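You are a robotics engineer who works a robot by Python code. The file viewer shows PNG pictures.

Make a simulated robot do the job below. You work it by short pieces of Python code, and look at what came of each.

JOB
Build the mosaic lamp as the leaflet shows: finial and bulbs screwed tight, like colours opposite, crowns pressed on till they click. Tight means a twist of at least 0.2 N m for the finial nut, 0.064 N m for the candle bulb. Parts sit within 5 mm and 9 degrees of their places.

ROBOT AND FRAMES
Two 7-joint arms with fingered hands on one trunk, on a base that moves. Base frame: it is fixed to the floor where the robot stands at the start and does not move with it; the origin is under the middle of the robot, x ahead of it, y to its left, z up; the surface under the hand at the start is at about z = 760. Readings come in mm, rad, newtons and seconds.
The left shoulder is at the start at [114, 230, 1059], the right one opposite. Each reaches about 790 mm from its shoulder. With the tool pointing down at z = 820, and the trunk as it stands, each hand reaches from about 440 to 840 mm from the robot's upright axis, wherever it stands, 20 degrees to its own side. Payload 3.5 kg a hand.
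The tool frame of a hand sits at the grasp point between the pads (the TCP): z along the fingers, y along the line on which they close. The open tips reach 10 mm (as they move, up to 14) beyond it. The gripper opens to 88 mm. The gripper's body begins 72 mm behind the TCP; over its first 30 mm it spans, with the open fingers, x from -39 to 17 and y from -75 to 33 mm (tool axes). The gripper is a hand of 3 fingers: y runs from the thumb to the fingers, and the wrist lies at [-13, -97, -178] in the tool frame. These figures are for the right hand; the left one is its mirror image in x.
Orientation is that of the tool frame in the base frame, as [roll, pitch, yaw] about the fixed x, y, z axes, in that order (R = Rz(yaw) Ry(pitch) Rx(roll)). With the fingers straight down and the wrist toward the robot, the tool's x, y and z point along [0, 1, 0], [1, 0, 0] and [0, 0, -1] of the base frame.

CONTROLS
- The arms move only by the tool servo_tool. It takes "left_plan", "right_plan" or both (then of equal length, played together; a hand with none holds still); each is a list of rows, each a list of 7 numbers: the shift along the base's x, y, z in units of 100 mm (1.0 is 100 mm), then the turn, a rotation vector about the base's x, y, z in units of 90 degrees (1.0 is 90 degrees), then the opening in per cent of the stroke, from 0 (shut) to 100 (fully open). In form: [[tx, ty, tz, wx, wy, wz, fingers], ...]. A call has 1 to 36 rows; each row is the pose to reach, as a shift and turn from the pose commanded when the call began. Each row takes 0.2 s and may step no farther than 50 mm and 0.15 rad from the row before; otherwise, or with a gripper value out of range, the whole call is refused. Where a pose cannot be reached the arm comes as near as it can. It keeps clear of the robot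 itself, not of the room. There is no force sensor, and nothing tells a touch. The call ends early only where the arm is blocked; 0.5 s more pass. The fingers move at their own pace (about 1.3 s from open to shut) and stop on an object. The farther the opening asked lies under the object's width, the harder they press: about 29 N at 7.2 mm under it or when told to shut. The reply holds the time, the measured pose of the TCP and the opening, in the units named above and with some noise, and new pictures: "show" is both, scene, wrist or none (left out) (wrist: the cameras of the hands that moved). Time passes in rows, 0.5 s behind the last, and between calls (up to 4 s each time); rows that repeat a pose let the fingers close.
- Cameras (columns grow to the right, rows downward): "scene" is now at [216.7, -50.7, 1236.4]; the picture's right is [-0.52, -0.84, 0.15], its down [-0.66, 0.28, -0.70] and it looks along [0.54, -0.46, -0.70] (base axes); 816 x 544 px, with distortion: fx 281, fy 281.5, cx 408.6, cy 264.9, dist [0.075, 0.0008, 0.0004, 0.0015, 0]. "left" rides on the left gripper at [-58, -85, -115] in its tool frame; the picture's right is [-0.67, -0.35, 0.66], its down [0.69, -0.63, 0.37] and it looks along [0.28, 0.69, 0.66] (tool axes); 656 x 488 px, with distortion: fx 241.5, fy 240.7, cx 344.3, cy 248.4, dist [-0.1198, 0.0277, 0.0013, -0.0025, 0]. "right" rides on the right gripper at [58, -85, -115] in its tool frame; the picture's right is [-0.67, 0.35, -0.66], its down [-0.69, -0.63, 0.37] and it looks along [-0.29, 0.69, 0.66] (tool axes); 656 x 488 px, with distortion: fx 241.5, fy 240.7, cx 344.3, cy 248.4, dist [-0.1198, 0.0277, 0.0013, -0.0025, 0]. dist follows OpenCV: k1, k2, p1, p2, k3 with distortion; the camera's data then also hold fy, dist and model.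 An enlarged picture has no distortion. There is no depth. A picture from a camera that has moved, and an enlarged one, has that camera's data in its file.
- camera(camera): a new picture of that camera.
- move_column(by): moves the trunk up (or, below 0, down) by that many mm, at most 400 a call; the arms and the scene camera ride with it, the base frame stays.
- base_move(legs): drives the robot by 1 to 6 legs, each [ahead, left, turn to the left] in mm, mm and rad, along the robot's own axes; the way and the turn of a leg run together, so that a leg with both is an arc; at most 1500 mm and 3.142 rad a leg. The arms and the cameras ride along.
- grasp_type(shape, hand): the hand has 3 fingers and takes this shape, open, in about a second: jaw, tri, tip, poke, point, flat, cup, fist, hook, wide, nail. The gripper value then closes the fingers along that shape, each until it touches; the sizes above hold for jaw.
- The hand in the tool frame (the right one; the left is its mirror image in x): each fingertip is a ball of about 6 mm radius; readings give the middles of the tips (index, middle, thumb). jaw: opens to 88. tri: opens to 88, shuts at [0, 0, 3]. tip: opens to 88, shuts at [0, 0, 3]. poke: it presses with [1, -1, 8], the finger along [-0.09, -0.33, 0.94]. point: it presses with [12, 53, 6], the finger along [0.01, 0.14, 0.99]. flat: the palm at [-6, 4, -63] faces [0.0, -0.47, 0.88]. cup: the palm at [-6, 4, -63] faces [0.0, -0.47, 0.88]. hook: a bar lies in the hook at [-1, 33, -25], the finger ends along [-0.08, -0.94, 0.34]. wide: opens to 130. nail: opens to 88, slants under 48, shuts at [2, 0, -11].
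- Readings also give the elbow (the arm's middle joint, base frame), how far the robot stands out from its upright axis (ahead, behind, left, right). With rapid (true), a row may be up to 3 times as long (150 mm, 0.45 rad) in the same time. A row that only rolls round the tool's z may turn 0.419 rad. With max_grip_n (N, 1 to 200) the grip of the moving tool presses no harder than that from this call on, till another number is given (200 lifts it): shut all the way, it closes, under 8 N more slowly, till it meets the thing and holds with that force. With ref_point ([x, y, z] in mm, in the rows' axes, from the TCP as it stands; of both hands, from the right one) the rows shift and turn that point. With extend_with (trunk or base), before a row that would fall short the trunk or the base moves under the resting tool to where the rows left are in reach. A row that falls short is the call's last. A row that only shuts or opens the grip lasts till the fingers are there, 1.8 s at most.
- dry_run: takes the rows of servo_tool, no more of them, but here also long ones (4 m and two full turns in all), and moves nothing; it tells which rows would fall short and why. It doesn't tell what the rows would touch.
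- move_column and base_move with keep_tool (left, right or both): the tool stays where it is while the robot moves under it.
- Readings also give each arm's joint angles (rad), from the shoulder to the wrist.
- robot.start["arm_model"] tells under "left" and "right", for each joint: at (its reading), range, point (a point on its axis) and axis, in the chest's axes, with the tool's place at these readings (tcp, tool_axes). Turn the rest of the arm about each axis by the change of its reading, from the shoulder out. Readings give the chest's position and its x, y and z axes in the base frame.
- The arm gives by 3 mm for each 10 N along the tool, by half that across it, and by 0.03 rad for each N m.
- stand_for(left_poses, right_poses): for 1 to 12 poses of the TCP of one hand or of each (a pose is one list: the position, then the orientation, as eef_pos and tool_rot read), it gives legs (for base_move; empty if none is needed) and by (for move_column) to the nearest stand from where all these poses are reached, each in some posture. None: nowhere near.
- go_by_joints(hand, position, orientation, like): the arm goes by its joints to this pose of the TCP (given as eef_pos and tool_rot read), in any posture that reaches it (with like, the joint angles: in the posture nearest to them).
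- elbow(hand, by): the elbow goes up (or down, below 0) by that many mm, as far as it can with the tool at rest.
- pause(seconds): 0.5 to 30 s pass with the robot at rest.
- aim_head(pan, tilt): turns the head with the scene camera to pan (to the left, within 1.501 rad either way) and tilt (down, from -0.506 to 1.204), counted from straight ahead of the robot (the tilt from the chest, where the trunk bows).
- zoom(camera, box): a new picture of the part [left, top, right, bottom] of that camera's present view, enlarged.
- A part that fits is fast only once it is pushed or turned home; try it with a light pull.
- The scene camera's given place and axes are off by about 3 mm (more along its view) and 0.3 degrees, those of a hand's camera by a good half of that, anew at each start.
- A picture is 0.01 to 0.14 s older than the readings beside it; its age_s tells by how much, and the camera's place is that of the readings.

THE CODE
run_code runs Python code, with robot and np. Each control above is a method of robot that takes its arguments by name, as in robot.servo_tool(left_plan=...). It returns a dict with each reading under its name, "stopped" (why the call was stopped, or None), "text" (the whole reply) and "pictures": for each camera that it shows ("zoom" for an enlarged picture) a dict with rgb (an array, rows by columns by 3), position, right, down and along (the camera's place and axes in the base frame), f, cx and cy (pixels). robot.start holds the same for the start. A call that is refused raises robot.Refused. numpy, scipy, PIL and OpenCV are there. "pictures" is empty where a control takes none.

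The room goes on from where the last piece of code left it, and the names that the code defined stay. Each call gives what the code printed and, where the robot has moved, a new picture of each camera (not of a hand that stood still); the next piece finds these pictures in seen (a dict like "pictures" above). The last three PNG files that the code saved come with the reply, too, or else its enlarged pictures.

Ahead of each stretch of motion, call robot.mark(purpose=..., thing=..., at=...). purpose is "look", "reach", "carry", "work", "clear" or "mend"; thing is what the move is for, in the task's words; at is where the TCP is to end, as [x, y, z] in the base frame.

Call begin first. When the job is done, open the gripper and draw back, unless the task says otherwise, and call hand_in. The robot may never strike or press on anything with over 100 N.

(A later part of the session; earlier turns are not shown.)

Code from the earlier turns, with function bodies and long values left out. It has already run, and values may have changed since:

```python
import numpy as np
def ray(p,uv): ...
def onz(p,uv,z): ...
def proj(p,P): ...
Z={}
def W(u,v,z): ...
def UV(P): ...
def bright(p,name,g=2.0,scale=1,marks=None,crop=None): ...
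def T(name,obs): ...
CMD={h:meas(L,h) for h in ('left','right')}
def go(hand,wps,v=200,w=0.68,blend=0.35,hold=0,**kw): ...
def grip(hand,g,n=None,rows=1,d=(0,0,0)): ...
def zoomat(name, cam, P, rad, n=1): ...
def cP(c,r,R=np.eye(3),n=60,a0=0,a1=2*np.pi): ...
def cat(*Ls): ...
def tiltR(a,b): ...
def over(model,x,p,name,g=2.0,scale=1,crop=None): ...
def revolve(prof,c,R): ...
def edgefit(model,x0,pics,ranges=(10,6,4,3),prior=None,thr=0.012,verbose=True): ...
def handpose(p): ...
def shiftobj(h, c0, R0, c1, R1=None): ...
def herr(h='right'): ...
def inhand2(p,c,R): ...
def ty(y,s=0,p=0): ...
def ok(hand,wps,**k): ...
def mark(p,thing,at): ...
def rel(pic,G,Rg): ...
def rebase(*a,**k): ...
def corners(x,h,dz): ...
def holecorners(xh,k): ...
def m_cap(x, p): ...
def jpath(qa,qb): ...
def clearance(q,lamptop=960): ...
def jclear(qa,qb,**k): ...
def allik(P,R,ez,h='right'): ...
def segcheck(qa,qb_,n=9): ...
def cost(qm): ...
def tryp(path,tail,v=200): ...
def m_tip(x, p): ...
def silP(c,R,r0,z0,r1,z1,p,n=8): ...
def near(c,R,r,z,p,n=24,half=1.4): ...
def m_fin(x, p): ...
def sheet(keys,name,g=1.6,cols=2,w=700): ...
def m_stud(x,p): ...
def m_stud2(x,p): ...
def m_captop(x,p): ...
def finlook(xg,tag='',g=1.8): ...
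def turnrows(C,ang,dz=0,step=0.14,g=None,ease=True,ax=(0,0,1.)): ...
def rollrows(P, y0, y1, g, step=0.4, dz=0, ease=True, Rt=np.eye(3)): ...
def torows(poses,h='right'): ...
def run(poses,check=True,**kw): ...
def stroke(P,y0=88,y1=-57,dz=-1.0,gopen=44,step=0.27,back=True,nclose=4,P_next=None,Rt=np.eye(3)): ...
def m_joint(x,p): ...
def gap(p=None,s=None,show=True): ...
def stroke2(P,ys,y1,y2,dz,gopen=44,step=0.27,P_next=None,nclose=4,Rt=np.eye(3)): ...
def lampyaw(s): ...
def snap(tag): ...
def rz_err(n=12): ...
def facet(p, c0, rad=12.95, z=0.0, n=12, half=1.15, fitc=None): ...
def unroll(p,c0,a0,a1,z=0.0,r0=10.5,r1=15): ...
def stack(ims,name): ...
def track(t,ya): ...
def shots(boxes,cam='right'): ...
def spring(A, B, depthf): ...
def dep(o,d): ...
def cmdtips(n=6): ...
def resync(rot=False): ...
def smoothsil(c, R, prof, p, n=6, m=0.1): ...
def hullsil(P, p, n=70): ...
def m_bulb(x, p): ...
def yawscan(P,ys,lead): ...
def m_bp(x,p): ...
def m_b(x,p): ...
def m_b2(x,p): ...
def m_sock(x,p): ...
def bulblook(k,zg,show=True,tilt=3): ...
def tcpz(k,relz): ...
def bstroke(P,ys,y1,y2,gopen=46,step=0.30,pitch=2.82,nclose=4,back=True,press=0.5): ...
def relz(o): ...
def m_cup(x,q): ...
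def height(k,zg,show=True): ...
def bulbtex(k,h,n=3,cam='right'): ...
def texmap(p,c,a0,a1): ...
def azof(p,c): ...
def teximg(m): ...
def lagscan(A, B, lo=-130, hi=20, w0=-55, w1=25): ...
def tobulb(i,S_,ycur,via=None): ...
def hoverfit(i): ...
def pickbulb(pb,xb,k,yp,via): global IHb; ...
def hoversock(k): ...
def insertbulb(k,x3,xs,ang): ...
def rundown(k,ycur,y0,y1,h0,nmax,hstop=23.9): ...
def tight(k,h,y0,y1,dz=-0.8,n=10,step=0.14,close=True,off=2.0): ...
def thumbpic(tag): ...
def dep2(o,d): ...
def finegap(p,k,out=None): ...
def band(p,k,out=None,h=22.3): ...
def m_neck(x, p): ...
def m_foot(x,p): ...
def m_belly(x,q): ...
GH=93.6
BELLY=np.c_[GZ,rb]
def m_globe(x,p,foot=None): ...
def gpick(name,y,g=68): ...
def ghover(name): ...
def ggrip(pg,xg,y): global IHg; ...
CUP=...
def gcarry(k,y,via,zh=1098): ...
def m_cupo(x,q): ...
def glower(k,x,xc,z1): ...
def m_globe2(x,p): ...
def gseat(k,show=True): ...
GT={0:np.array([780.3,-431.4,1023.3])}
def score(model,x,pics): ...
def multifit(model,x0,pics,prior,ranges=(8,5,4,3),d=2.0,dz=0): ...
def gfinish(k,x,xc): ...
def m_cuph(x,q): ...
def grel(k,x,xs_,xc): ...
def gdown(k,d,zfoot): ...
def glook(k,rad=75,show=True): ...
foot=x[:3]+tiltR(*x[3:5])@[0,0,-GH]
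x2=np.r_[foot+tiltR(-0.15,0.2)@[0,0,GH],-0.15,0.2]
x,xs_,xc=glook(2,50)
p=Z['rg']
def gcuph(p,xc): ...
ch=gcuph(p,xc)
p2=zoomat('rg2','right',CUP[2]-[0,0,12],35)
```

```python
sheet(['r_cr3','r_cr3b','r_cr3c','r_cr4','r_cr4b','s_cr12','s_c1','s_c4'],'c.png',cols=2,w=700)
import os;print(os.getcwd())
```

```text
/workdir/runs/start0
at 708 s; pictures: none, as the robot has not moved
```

View /workdir/runs/start0/c.png

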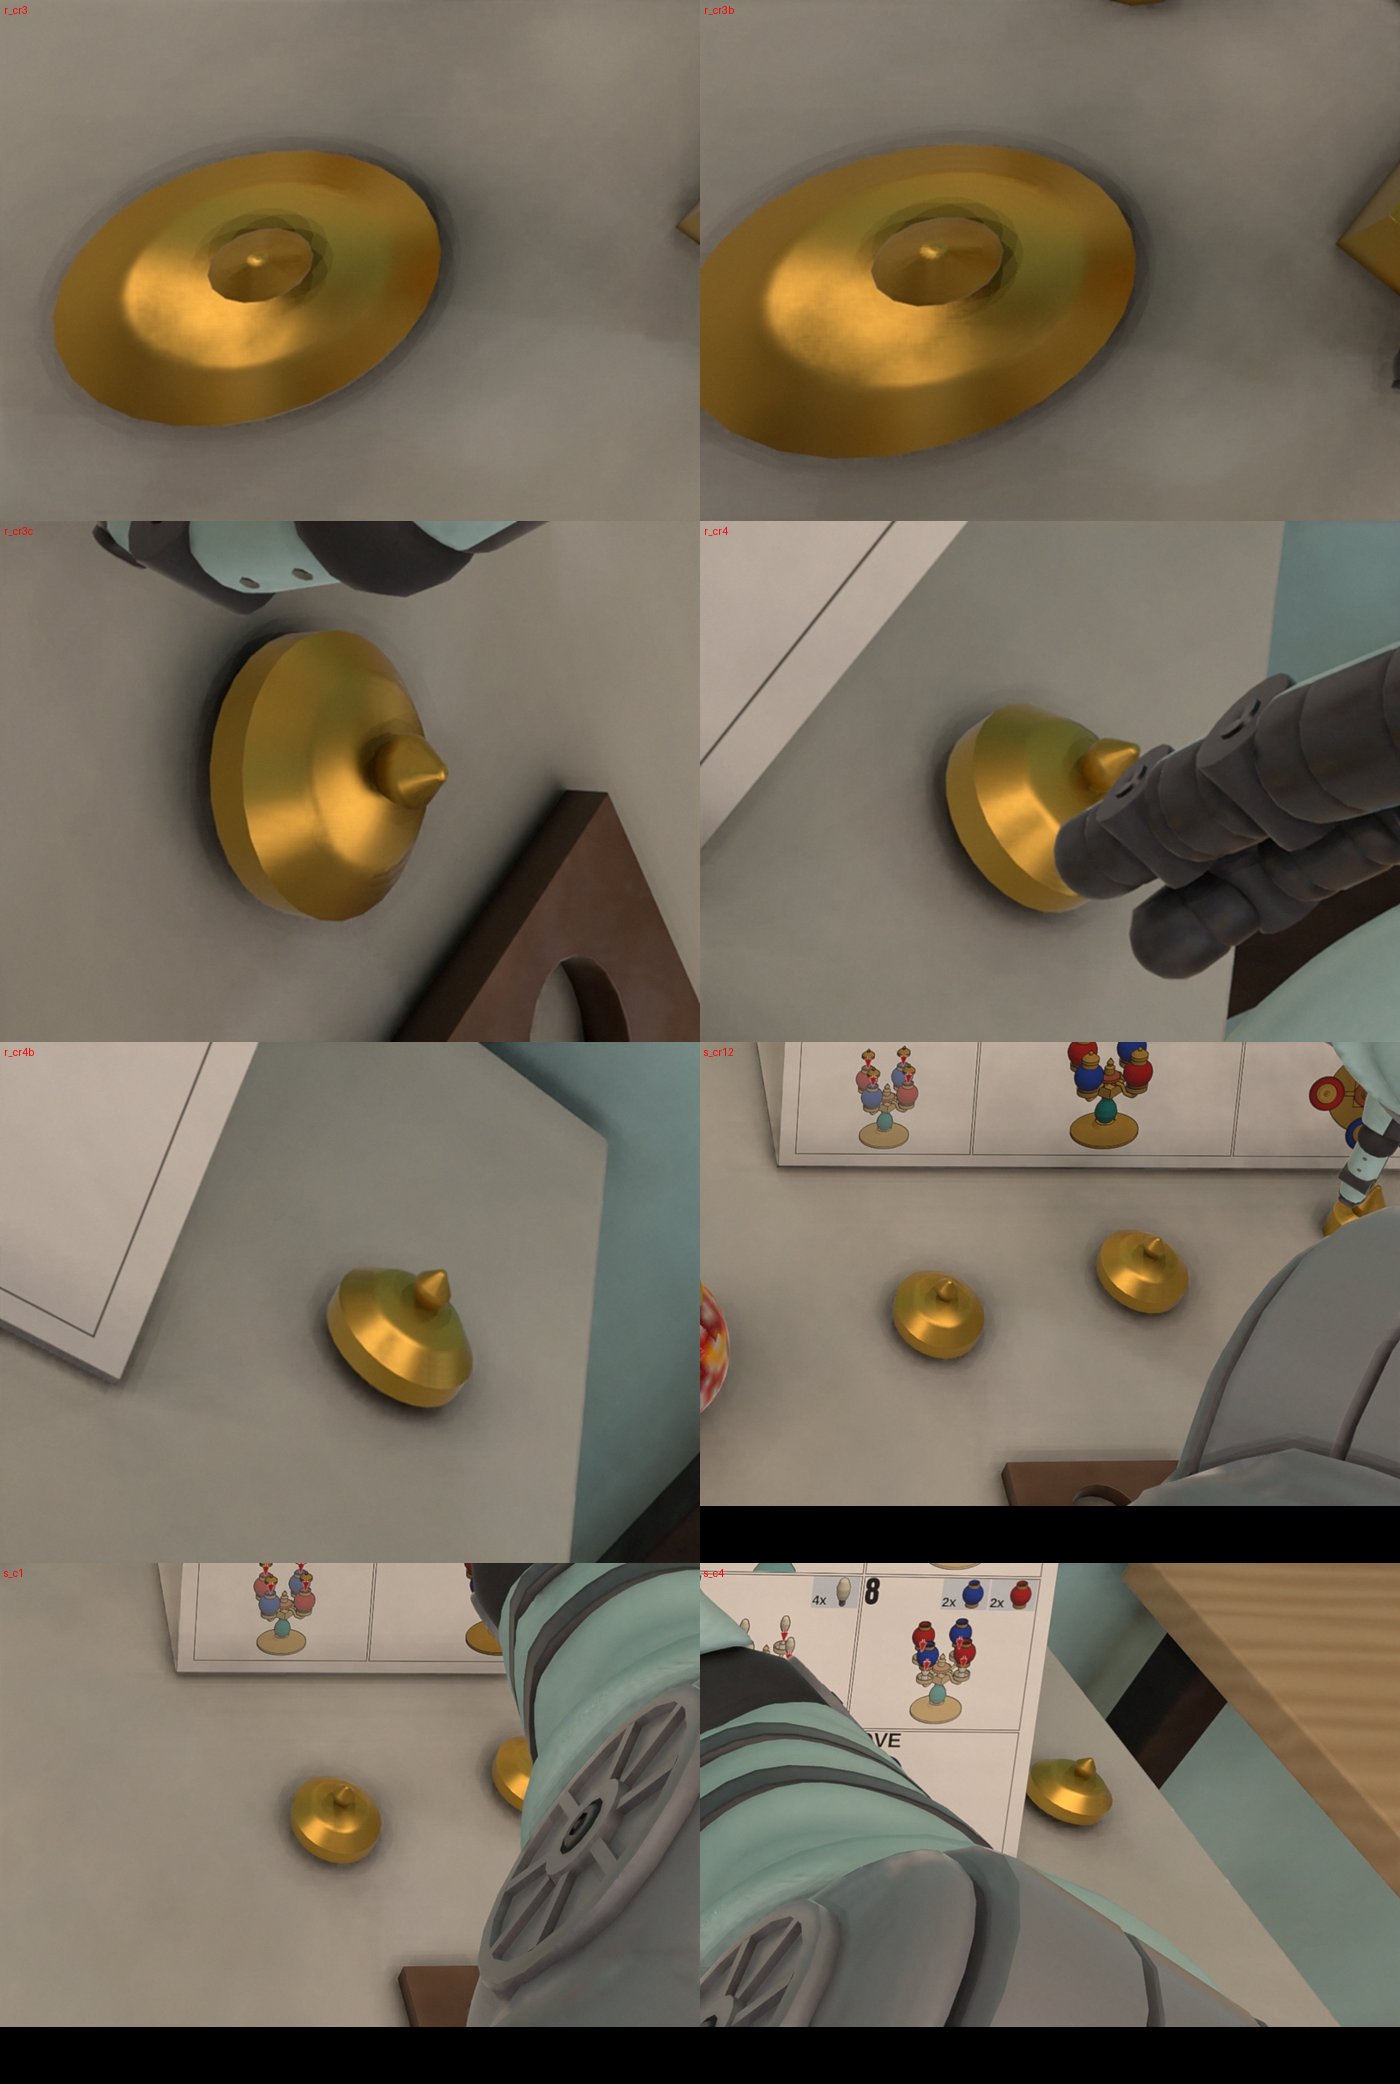

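```python
for k in ['r_cr3','r_cr3b','r_cr3c','r_cr4','r_cr4b','s_cr12','s_c1','s_c4']: print(k,Z[k]['rgb'].shape,np.round(Z[k]['position'],0),UV(Z[k]['position']).round(0),round(Z[k]['f']))
sc=656/700;ss=816/700
tip3=T('tip3',[(Z['r_cr3'],np.array([255,260])*sc),(Z['r_cr3b'],np.array([229,252])*sc),(Z['r_cr3c'],np.array([447,773-521])*sc)])
tip4=T('tip4',[(Z['r_cr4'],np.array([438,743-521])*sc),(Z['r_cr4b'],np.array([445,1270-1042])*sc),(Z['s_c4'],np.array([392,1758-1563])*ss)])
bright(Z['r_cr3c'],'a.png',1.6,2,crop=(150,60,480,420))
```

```text
r_cr3 (489, 656, 3) [ 261. -807.  983.] [ 547. -647.  983.] 744
r_cr3b (489, 656, 3) [ 268. -802.  893.] [ 552. -640.  893.] 480
r_cr3c (489, 656, 3) [ 414. -711.  936.] [ 653. -501.  936.] 984
r_cr4 (489, 656, 3) [ 261. -807.  983.] [ 547. -647.  983.] 1416
r_cr4b (489, 656, 3) [  82. -782. 1074.] [ 373. -692. 1074.] 1257
s_cr12 (542, 816, 3) [ 126. -187. 1438.] [ 187. -126. 1438.] 1716
s_c1 (542, 816, 3) [ 127. -187. 1439.] [ 188. -125. 1439.] 1702
s_c4 (542, 816, 3) [ 127. -187. 1439.] [ 188. -125. 1439.] 1732
tip3 [ 287.2 -791.7  801. ] uv [ 566. -624.  801.] [0.4 0.4 0.1]
tip4 [  400.2 -1010.2   802.2] uv [ 754. -783.  802.] [0.6 0.2 0.6]
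at 708 s; pictures: a.png
```

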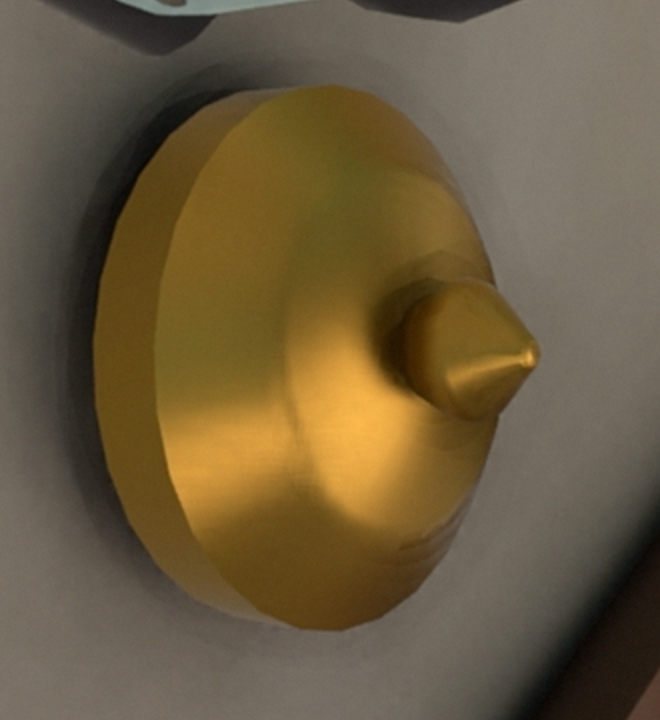

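```python
def m_cr(x,p):
    # x: tip(3), tilts(2), band r, band top below tip, band bottom below tip, knob r, knob depth
    c=np.array(x[:3]);R=tiltR(x[3],x[4]);o=np.array(p['position'])-c;el=np.degrees(np.arctan2(o[2]+30,np.hypot(o[0],o[1])))
    if el>75: return cat(cP(c+R@[0,0,-x[6]],x[5],R,60),cP(c+R@[0,0,-x[9]],x[8],R,24))
    return cat(near(c,R,x[5],-x[6],p,70,2.1 if el>38 else 1.75),near(c,R,x[5],-x[7],p,44,1.4))
p=Z['r_cr3c']
def rz(p,uv,c):
    # radius/height of a point lying in the plane of the axis and the camera
    o,d=ray(p,uv);e=(o-c)[:2];D=np.linalg.norm(e);e/=D;return o,d,e,D
# near-side band points for an assumed radius
for r_ in (22,23,24):
    out=[]
    for uv in ((150+155/2,60+355/2),(150+94/2,60+355/2)):
        o,d,e,D=rz(p,uv,tip3);t=(r_-D)/(d[:2]@e);out.append((o+t*d)[2])
    print(r_,np.round(out,1))
x0=[*tip3,0,0,23,29,37,6,9]
xx=edgefit(m_cr,x0,[Z['r_cr3'],Z['r_cr3b'],Z['r_cr3c']],ranges=(20,12,8,5,4),prior=[1,1,0,0,0,3,4,4,2,4])
for k,n in (('r_cr3','a.png'),('r_cr3c','b.png')): over(m_cr,xx,Z[k],n,1.6,1.3)
```

```text
22 [775. 766.]
23 [776.3 767.3]
24 [777.5 768.6]
fit [ 287.62 -791.66  800.97    0.      0.     22.39   25.29   34.39    5.62    7.39] sd [0.04 0.04 0.03 0.09 0.15 0.05 0.41] inl 199 / 265 med 0.45
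at 708 s; pictures: a.png, b.png
```

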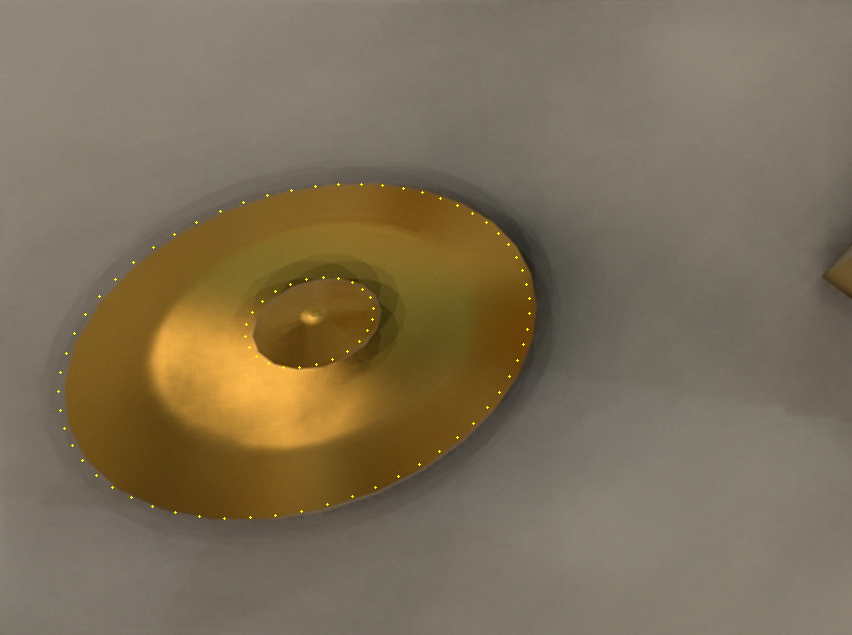

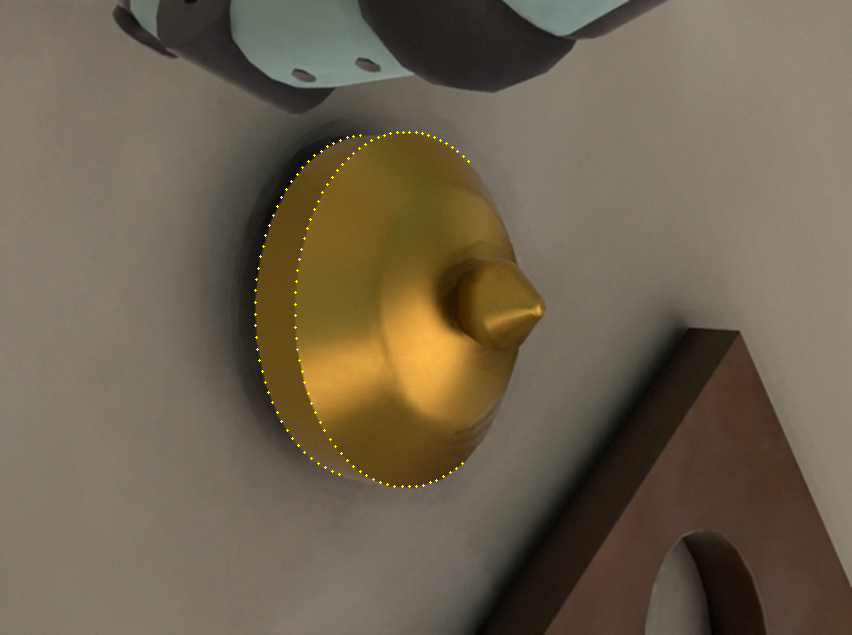

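```python
CRP=[22.4,25.3,34.4,5.62,7.4]
def m_crown(x,p): return m_cr([*x[:5],*CRP],p)
CR={}
s=Z['s_cr12'];ss=816/700
for nm,uv in (('c1',(949,1282-1042)),('c2',(1156,1238-1042))):
    t=onz(s,(np.array(uv)-[700,0])*ss,801);xx=edgefit(m_crown,[*t,0,0],[s],ranges=(6,4,3),prior=[2,2,0,0,0]);CR[nm]=xx[:3];print(nm,t.round(1),UV(xx[:3]).round(1))
xx=edgefit(m_crown,[*CR['c1'],0,0],[Z['s_c1']],ranges=(6,4,3),prior=[2,2,0,0,0]);CR['c1']=xx[:3];over(m_crown,xx,Z['s_c1'],'a.png',1.6,2,crop=(280,180,520,400))
CR['c3']=np.array([287.6,-791.7,801]);xx=edgefit(m_crown,[*tip4[:2],801,0,0],[Z['s_c4'],Z['r_cr4b']],ranges=(6,4,3),prior=[2,2,0,0,0]);CR['c4']=xx[:3];print(UV(xx[:3]))
def cpick(name,y):
    R=ty(y);return CR[name]-[0,0,26.3]+1.5*R[:,0],R
Pc,Rc=CMD['right']
for y in (20,35,50,65):
    G,Rg=cpick('c1',y)
    path=[(Pc+[0,0,42],None,70,120),(W(640,-190,1040),ty((y+72)/2),70),(W(595,-340,900),Rg,72),(G+[0,0,45],Rg,72)]
    print(y,tryp(path,[(G,Rg)]))
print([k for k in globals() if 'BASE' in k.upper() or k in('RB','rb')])
```

```text
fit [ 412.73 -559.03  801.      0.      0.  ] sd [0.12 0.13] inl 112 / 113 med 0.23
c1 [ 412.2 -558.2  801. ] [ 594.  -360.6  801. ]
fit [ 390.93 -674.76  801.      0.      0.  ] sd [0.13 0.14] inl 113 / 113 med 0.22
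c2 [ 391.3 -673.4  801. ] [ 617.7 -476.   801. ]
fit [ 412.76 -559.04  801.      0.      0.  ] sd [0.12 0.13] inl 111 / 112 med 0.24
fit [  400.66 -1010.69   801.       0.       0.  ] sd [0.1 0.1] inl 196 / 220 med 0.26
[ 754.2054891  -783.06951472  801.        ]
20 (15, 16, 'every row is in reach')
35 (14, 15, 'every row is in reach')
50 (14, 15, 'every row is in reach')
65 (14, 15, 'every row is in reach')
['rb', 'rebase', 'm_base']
at 708 s; pictures: scene, a.png
```

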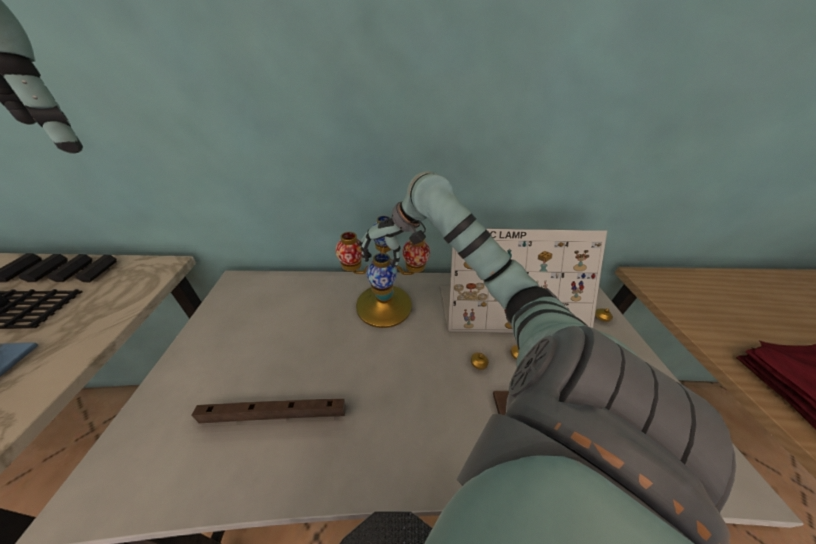

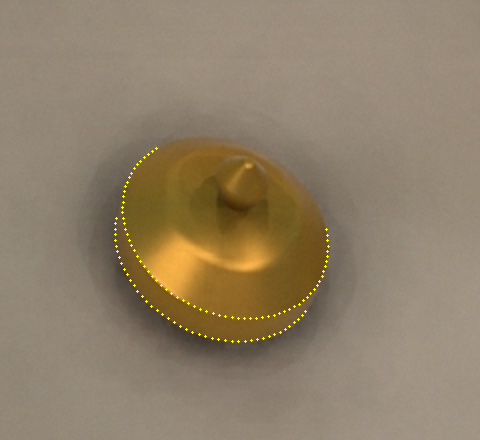

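```python
def chover(name):
    p=zoomat('ch','right',CR[name]-[0,0,22],42)
    x=multifit(m_crown,[*CR[name],0,0],[p],[3,3,1.0,0,0],ranges=(14,8,5,3),d=1.5);over(m_crown,x,p,'a.png',1.6,1.3);return p,x
y=50;G,Rg=cpick('c1',y);Pc,Rc=CMD['right']
path=[(Pc+[0,0,42],None,70,120),(W(640,-190,1040),ty(61),72),(W(595,-340,900),Rg,74),(G+[0,0,42],Rg,74)]
t=tryp(path,[(G,Rg)]);print(t)
if 'every row' in t[2]:
    mark('reach','crown',G);r=go('right',path,v=200,blend=0.5)
    pg,xg=chover('c1')
```

```text
(14, 15, 'every row is in reach')
right t 711.8 at [ 410.7 -556.8  816.2] err [-1.4  0.9 -0.5] rot err [ 0.002 -0.002  0.006] grip 63.9 q [-0.367, 0.237, 0.894, 1.918, 1.491, -1.655, -0.365] elb [73.8, -493.8, 953.2]
["right joints allow a turn about the tool's z of: [1.222, -4.014]"]
fit [ 412.88 -558.22  801.65    0.      0.  ] score 0.125
at 712 s; pictures: scene, right, a.png
```

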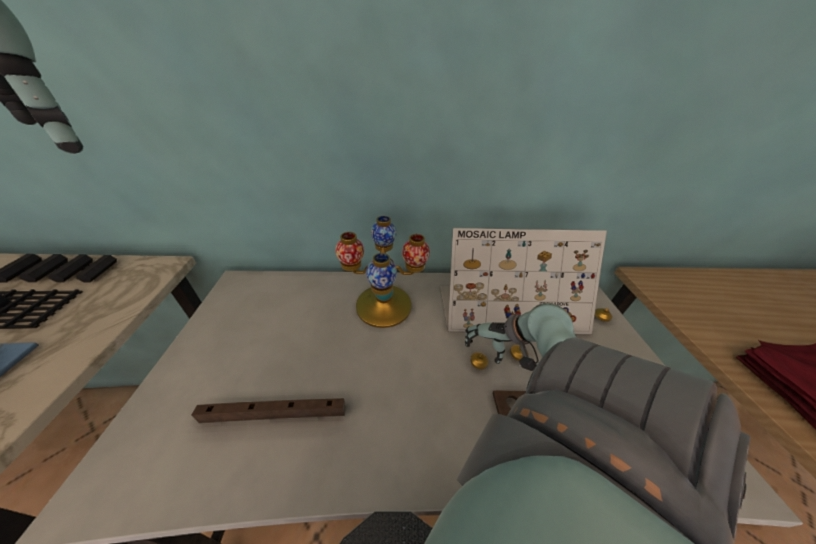

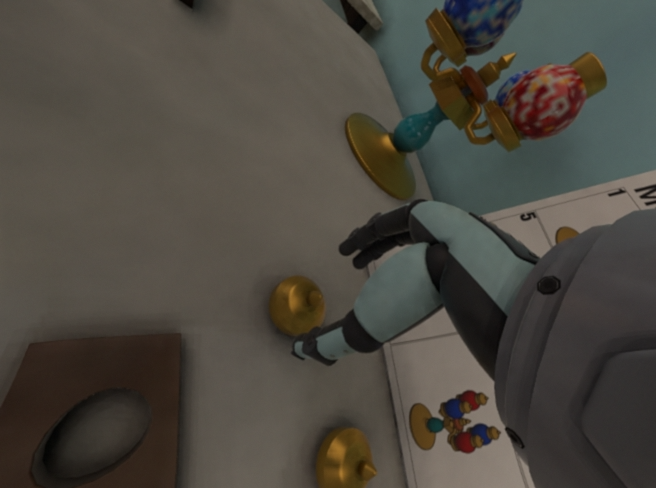

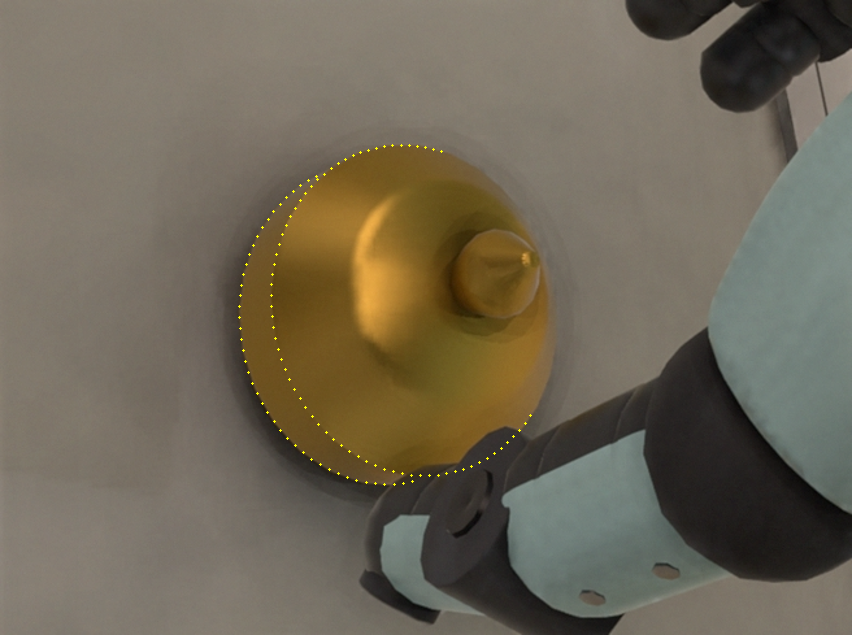

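```python
def cgrip(pg,xg,y,n=20):
    global IHc
    Rg=ty(y);Gt=np.array([xg[0],xg[1],801-26.3])+1.5*Rg[:,0];Gc,Rc=rel(pg,Gt,Rg)
    if not ok('right',[(Gc,Rc,66)]): return None
    r=go('right',[(Gc+[0,0,15],Rc,70),(Gc,Rc,66,70)],v=120)
    e,_=herr();d=Gt-(CMD['right'][0]+e);print('off',d.round(1));d=np.where(np.abs(d)>0.9,d,0)
    r=grip('right',0,n=n,rows=3,d=d);print(r['right_fingertips'])
    p=zoomat('t','right',np.array(xg[:3])-[0,0,22],42);x1=multifit(m_crown,xg[:5],[p],[3,3,1.5,2,2],ranges=(14,8,5,3),d=1.5);IHc=inhand2(p,x1[:3],tiltR(*x1[3:5]));print('in hand',IHc[0].round(1))
    over(m_crown,x1,p,'a.png',1.6,1.3);return r
r=cgrip(pg,xg,50)
```

```text
right t 713.0 at [ 413.5 -558.9  775.5] err [ 0.8 -1.   1.6] rot err [-0.002  0.001  0.003] grip 57.2 q [-0.356, 0.216, 0.85, 1.794, 1.419, -1.517, -0.504] elb [72.9, -484.5, 948.5]
["right joints allow a turn about the tool's z of: [1.047, -4.014]"]
off [-0.3  0.9 -0.3]
right t 714.7 at [ 413.6 -558.8  775.6] err [ 0.9 -0.9  1.7] rot err [-0.002  0.001  0.003] grip 35.9 q [-0.356, 0.216, 0.85, 1.794, 1.419, -1.517, -0.504] elb [72.9, -484.5, 948.5]
["right joints allow a turn about the tool's z of: [1.047, -4.014]"]
[[4.0, 25.5, 2.7], [-8.2, 24.3, 2.7], [0.1, -26.0, 2.0]]
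fit [ 412.97 -557.36  801.7     0.21   -0.09] score 0.097
in hand [  0.1   0.4 -26.6]
at 715 s; pictures: scene, right, a.png
```

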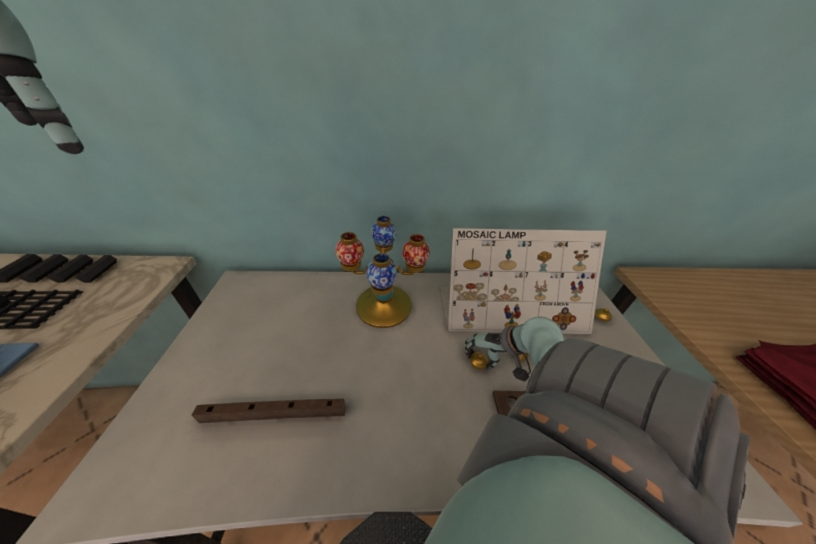

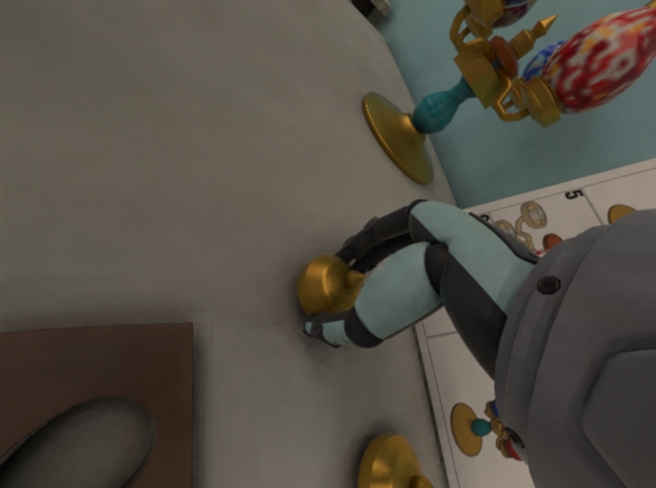

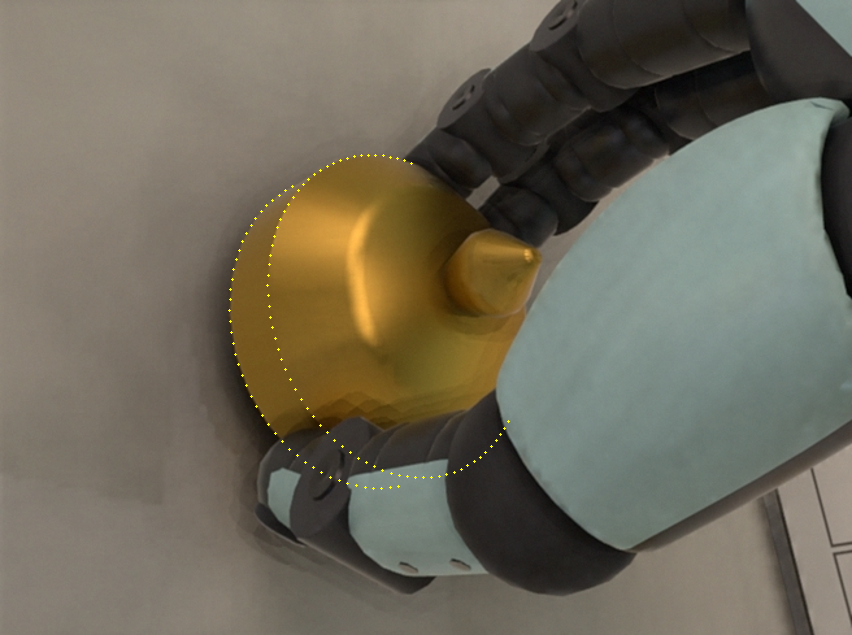

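```python
def m_gtop(x,p):
    c=np.array(x[:3]);R=tiltR(x[3],x[4]);return cat(cP(c,20.3,R,60),cP(c,17.2,R,50),near(c,R,20.3,-14.1,p,30,1.3))
for k in range(4):
    s=zoomat('sn%d'%k,'scene',GT[k]-[0,0,30],50);xx=multifit(m_gtop,[*GT[k][:2],1023.4,0,0],[s],[2,2,0.05,0,0],ranges=(5,4,3),d=1.2);print(k,(xx[:3]-CUP[k]).round(1));GT[k]=xx[:3]
def ccarry(k,y,via,zh=1054):
    Pc,Rc=CMD['right'];Rp=ty(y);H=np.array([*GT[k][:2],zh])-Rp@np.array([IHc[0][0],IHc[0][1],0])
    path=[(Pc+[0,0,25],None,None,80)]+via+[(H+[0,0,14],Rp,None),(H,Rp,None,70)]
    t=tryp(path,[(H-[0,0,35],Rp)]);print(t)
    if 'every row' not in t[2]: return None
    mark('carry','crown',H-[0,0,23]);r=go('right',path,v=200,blend=0.5);print(r['right_fingertips']);return r
r=ccarry(0,50,[(W(615,-310,910),ty(50),None),(W(700,-205,1070),ty(50),None)])
P_,R_=CMD['right'];c0=P_+R_@IHc[0]
p=zoomat('rc','right',c0-[0,0,45],50);s=zoomat('sc','scene',c0-[0,0,45],50)
bright(p,'a.png',1.7,1.4);bright(s,'b.png',1.7,2.2,crop=(250,100,570,440))
```

```text
fit [ 780.11 -431.31 1023.4     0.      0.  ] score 0.148
0 [-1.5  1.3 73.4]
fit [ 732.56 -316.51 1023.4     0.      0.  ] score 0.149
1 [-0.6 -1.2 73.2]
fit [ 616.8  -363.62 1023.4     0.      0.  ] score 0.145
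2 [ 1.2 -0.6 72.8]
fit [ 661.2  -479.15 1023.4     0.      0.  ] score 0.149
3 [-1.1  1.3 73.1]
(18, 19, 'every row is in reach')
right t 719.6 at [ 779.6 -431.5 1053.2] err [-0.2  0.1 -0.8] rot err [ 0.002 -0.005  0.002] grip 35.1 q [0.873, 0.986, 0.094, 0.902, 1.431, -1.628, 0.073] elb [422.1, -483.2, 1149.5]
["right joints allow a turn about the tool's z of: [1.745, -0.349]"]
[[4.0, 25.5, 2.7], [-8.7, 23.3, 3.0], [-0.7, -24.8, 2.2]]
at 720 s; pictures: scene, right, a.png, b.png
```

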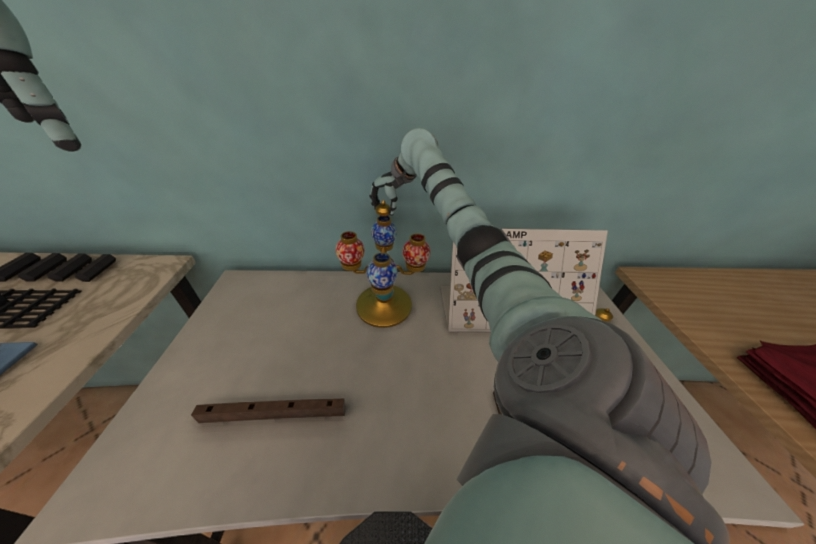

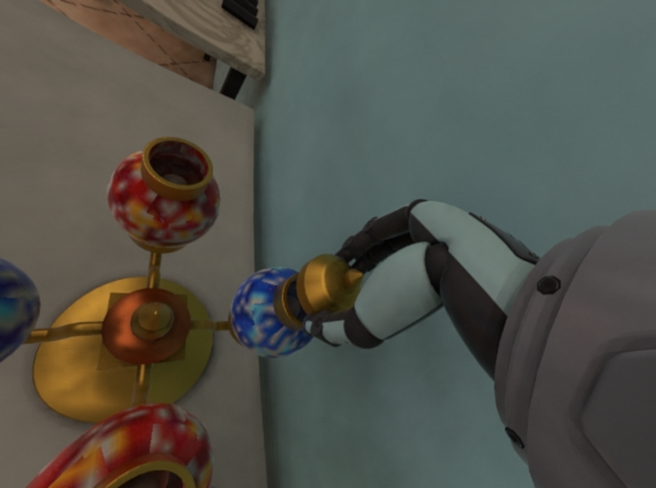

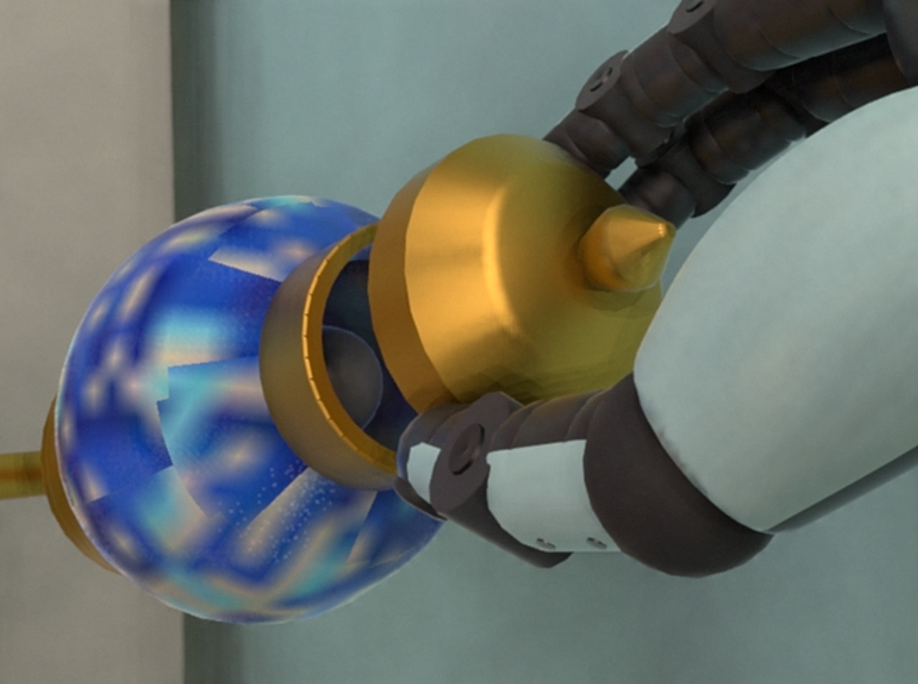

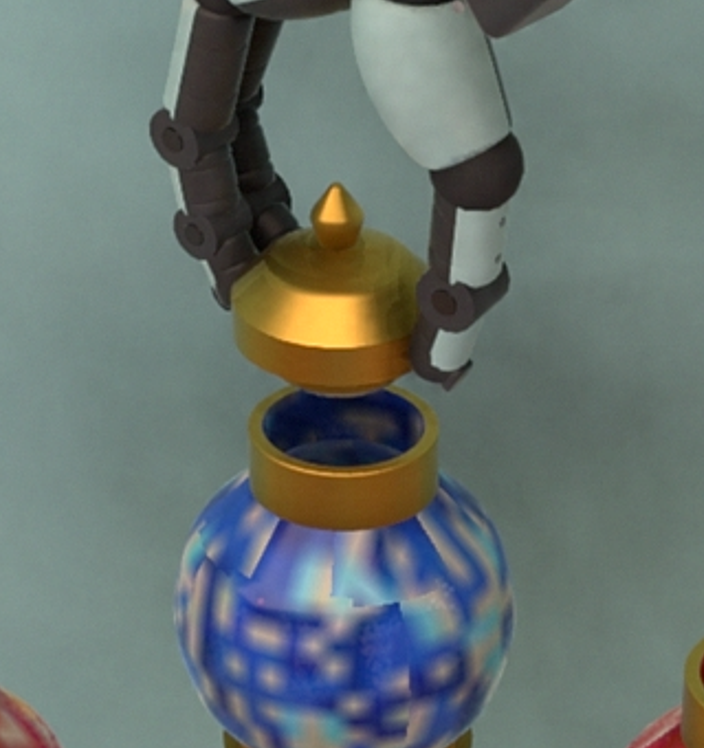

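```python
KNOB=[(0.0,0.3),(-0.6,0.9),(-8.6,5.7),(-9.4,5.6),(-13.5,3.9)]
def m_crown(x,p,plug=False):
    c=np.array(x[:3]);R=tiltR(x[3],x[4]);out=[m_cr([*x[:5],*CRP],p)]
    P,Tn=hullsil(revolve(KNOB,c,R),p,44);keep=((P-c)@R[:,2]>-11.5)|(p['cam']!='scene');out.append((P[keep][:24] if False else P,Tn))
    return cat(*out)
def m_nk2(x,p):
    c=np.array(x[:3]);R=np.eye(3)
    if p['cam']=='scene': return cat(near(c,R,20.3,0,p,44,2.0),near(c,R,17.2,0,p,36,1.9),near(c,R,20.3,-14.1,p,30,1.3))
    return cat(near(c,R,20.3,0,p,36,1.15),near(c,R,17.2,0,p,30,1.0),near(c,R,20.3,-14.1,p,36,1.3))
def clook(k,show=True):
    P_,R_=CMD['right'];c0=P_+R_@IHc[0]
    p=zoomat('rc','right',c0-[0,0,40],46);s=zoomat('sc','scene',c0-[0,0,40],50)
    P_,R_=handpose(p);c0=P_+R_@IHc[0]
    xh_=multifit(m_crown,[*c0,0,0],[p],[2,2,1.5,3,3],ranges=(10,6,4,3),d=1.2);print('in hand',inhand2(p,xh_[:3],tiltR(*xh_[3:5]))[0].round(1))
    x=multifit(m_crown,xh_,[p,s],[2,2,1.5,3,3],ranges=(6,4,3),d=1.0);xs_=multifit(m_crown,x,[s],[2,2,0.3,2,2],ranges=(5,4,3),d=1.0)
    nh=multifit(m_nk2,GT[k],[p],[2,2,0.1],ranges=(6,4,3),d=1.2);ns=multifit(m_nk2,GT[k],[s],[2,2,0.1],ranges=(5,4,3),d=1.0)
    pb=lambda a:a[:3]+tiltR(*a[3:5])@[0,0,-42.0]
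    print('plug end - neck: hand',(pb(xh_)-nh).round(1),'scene',(pb(xs_)-ns).round(1),'both',(pb(x)-(nh+ns)/2).round(1))
    if show:
        bright(p,'a.png',1.7,1.3,marks=[(m_crown(xh_,p)[0],'yellow'),(m_nk2(nh,p)[0],'cyan')]);bright(s,'b.png',1.7,2.4,crop=(290,130,530,400),marks=[(m_crown(xs_,s)[0],'yellow'),(m_nk2(ns,s)[0],'cyan')])
    return x,xh_,xs_,nh,ns
x,xh_,xs_,nh,ns=clook(0)
```

```text
fit [ 778.6  -429.18 1081.91   -1.58   -0.39] score 0.116
in hand [  1.7   0.2 -28. ]
fit [ 778.51 -429.19 1081.81   -1.6    -0.84] score 0.124
fit [ 778.   -429.23 1081.85   -1.94   -1.44] score 0.133
fit [ 779.94 -430.74 1023.4 ] score 0.148
fit [ 780.71 -431.44 1023.4 ] score 0.149
plug end - neck: hand [-1.   0.4 16.5] scene [-1.6  0.8 16.5] both [-1.2  0.7 16.4]
at 720 s; pictures: a.png, b.png
```

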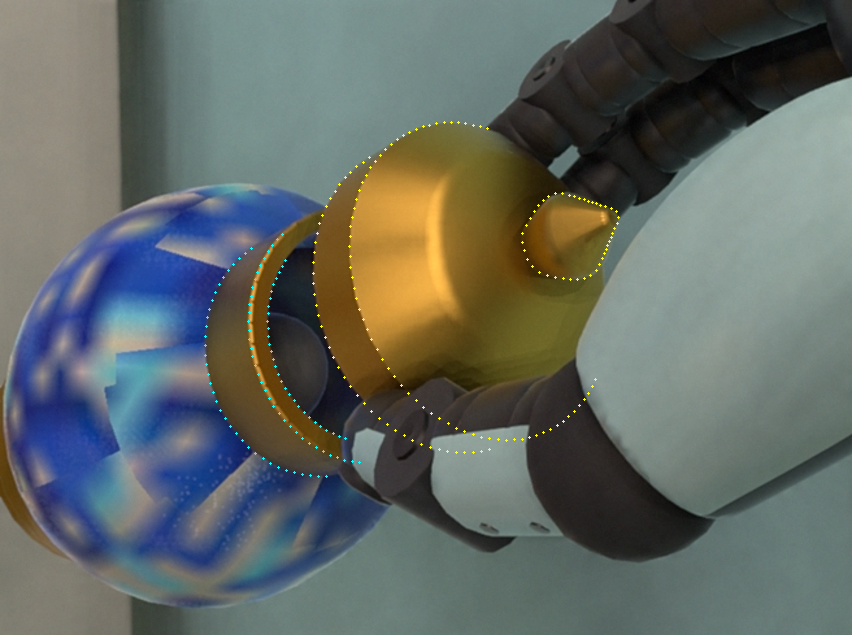

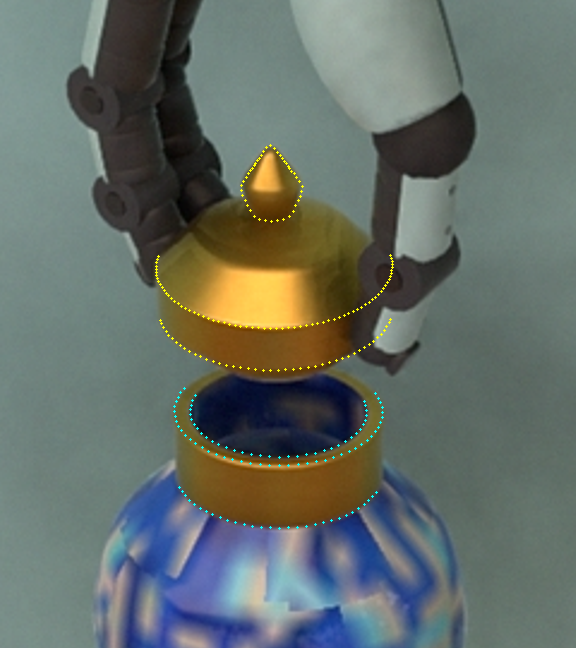

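```python
s=Z['sc'];c=xs_[:3];R=tiltR(*xs_[3:5])
bright(s,'b.png',2.4,6,crop=(345,255,465,325),marks=[(near(c,R,16.5,-42,s,20,1.3)[0],'cyan'),(near(c,R,13,-42,s,20,1.3)[0],'red')])
bright(s,'a.png',2.4,6,crop=(345,255,465,325))
```

```text
at 720 s; pictures: b.png, a.png
```

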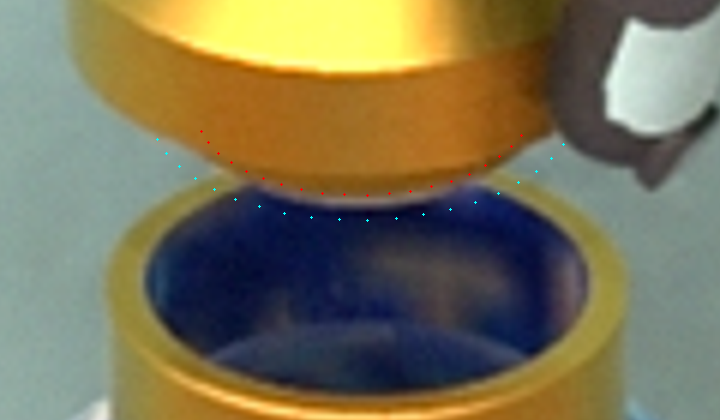

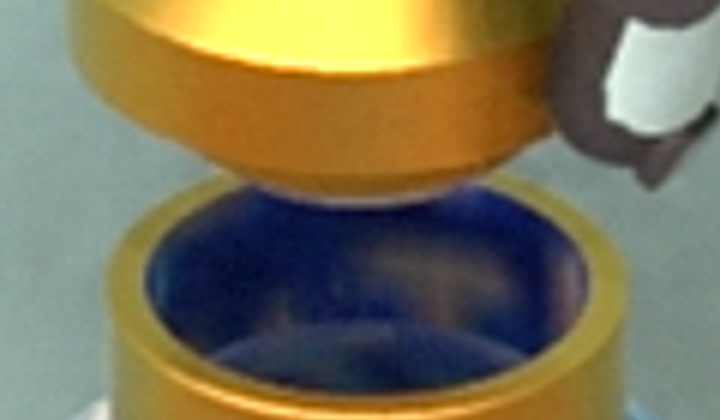

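```python
def cinsert(k,x,d,tilt=1.0,over_=0.0):
    # d: plug end minus neck (measured)
    R3=tiltR(*x[3:5]);pe=x[:3]+R3@[0,0,-42.0];tgt=pe-np.array([d[0],d[1],d[2]-3.0])
    P1,R1=shiftobj('right',pe,R3,tgt,tiltR(*(np.array(x[3:5])*(1-tilt))));P2=P1-[0,0,3.0+7.6+over_]
    if not ok('right',[(P1,R1,None),(P2-[0,0,8],R1,None)]): return None
    return go('right',[(P1,R1,None,35),(P2,R1,None,22)],blend=0.2)
def m_nk3(x,p):
    c=np.array(x[:3]);R=np.eye(3);out=[near(c,R,20.3,-14.1,p,40,1.35)]
    P,Tn=hullsil(revolve(BELLY,c,R),p,90);v=(P-c)[:,2]
    uv=proj(p,P);top=proj(p,c)[0];mid=proj(p,c-[0,0,46])[0];a=(top-mid)/np.linalg.norm(top-mid);w=(uv-mid)/np.linalg.norm(uv-mid,axis=1)[:,None]
    out.append((P,Tn));return cat(*out)
def cstate(k,show=True,hand=True):
    P_,R_=CMD['right'];g0=GT[k]
    s=zoomat('sc','scene',g0-[0,0,12],50);p=zoomat('rc','right',g0-[0,0,8],50)
    P_,R_=handpose(p);c0=P_+R_@IHc[0] if hand else g0+[0,0,34.4]
    x=multifit(m_crown,[*c0,0,0],[p,s],[2,2,2,3,3],ranges=(8,5,4,3),d=1.0,dz=1.5)
    g=multifit(m_nk3,g0,[p,s],[2,2,3],ranges=(8,5,4,3),d=1.0,dz=2)
    xs_=edgefit(m_crown,[*g[:2],x[2],0,0],[s],ranges=(4,3),prior=[0.1,0.1,3,1,1],verbose=False);gs=edgefit(m_nk3,g,[s],ranges=(4,3),prior=[0.1,0.1,3],verbose=False)
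    xh_=edgefit(m_crown,[*g[:2],x[2],0,0],[p],ranges=(6,4,3),prior=[0.1,0.1,3,1,1],verbose=False);gh=edgefit(m_nk3,g,[p],ranges=(4,3),prior=[0.1,0.1,3],verbose=False)
    bb=x[:3]+tiltR(*x[3:5])@[0,0,-34.4]
    print('band bottom - neck top',(bb-g).round(1),'gap scene',round(xs_[2]-34.4-gs[2],2),'gap hand',round(xh_[2]-34.4-gh[2],2),'globe z',round(g[2],2),'in hand',inhand2(p,x[:3],tiltR(*x[3:5]))[0].round(1),'press mm',round(P_[2]-CMD['right'][0][2],1))
    if show:
        bright(p,'a.png',1.7,1.2,marks=[(m_crown(x,p)[0],'yellow'),(m_nk3(g,p)[0],'cyan')]);bright(s,'b.png',1.7,2.2,crop=(290,130,530,500),marks=[(m_crown(x,s)[0],'yellow'),(m_nk3(g,s)[0],'cyan')])
    return x,g
e0=herr()[0];print(e0.round(1))
r=cinsert(0,x,np.array([-1.3,0.65,16.5]),0.85)
xx,g=cstate(0)
```

```text
[-0.4  0.8 -0.1]
right t 721.0 at [ 782.  -433.4 1029.6] err [ 0.8 -0.8 -0.3] rot err [ 0.003 -0.     0.004] grip 35.1 q [0.862, 0.967, 0.103, 0.845, 1.431, -1.583, 0.017] elb [424.3, -477.8, 1143.8]
["right joints allow a turn about the tool's z of: [1.745, -0.349]"]
fit [ 780.85 -431.66 1058.68   -0.15    0.5 ] score 0.116
fit [ 780.25 -431.25 1023.59] score 0.123
band bottom - neck top [ 0.3 -0.5  0.7] gap scene 1.1 gap hand 1.56 globe z 1023.59 in hand [  1.7   0.5 -27.9] press mm 0.9
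at 721 s; pictures: scene, right, a.png, b.png
```

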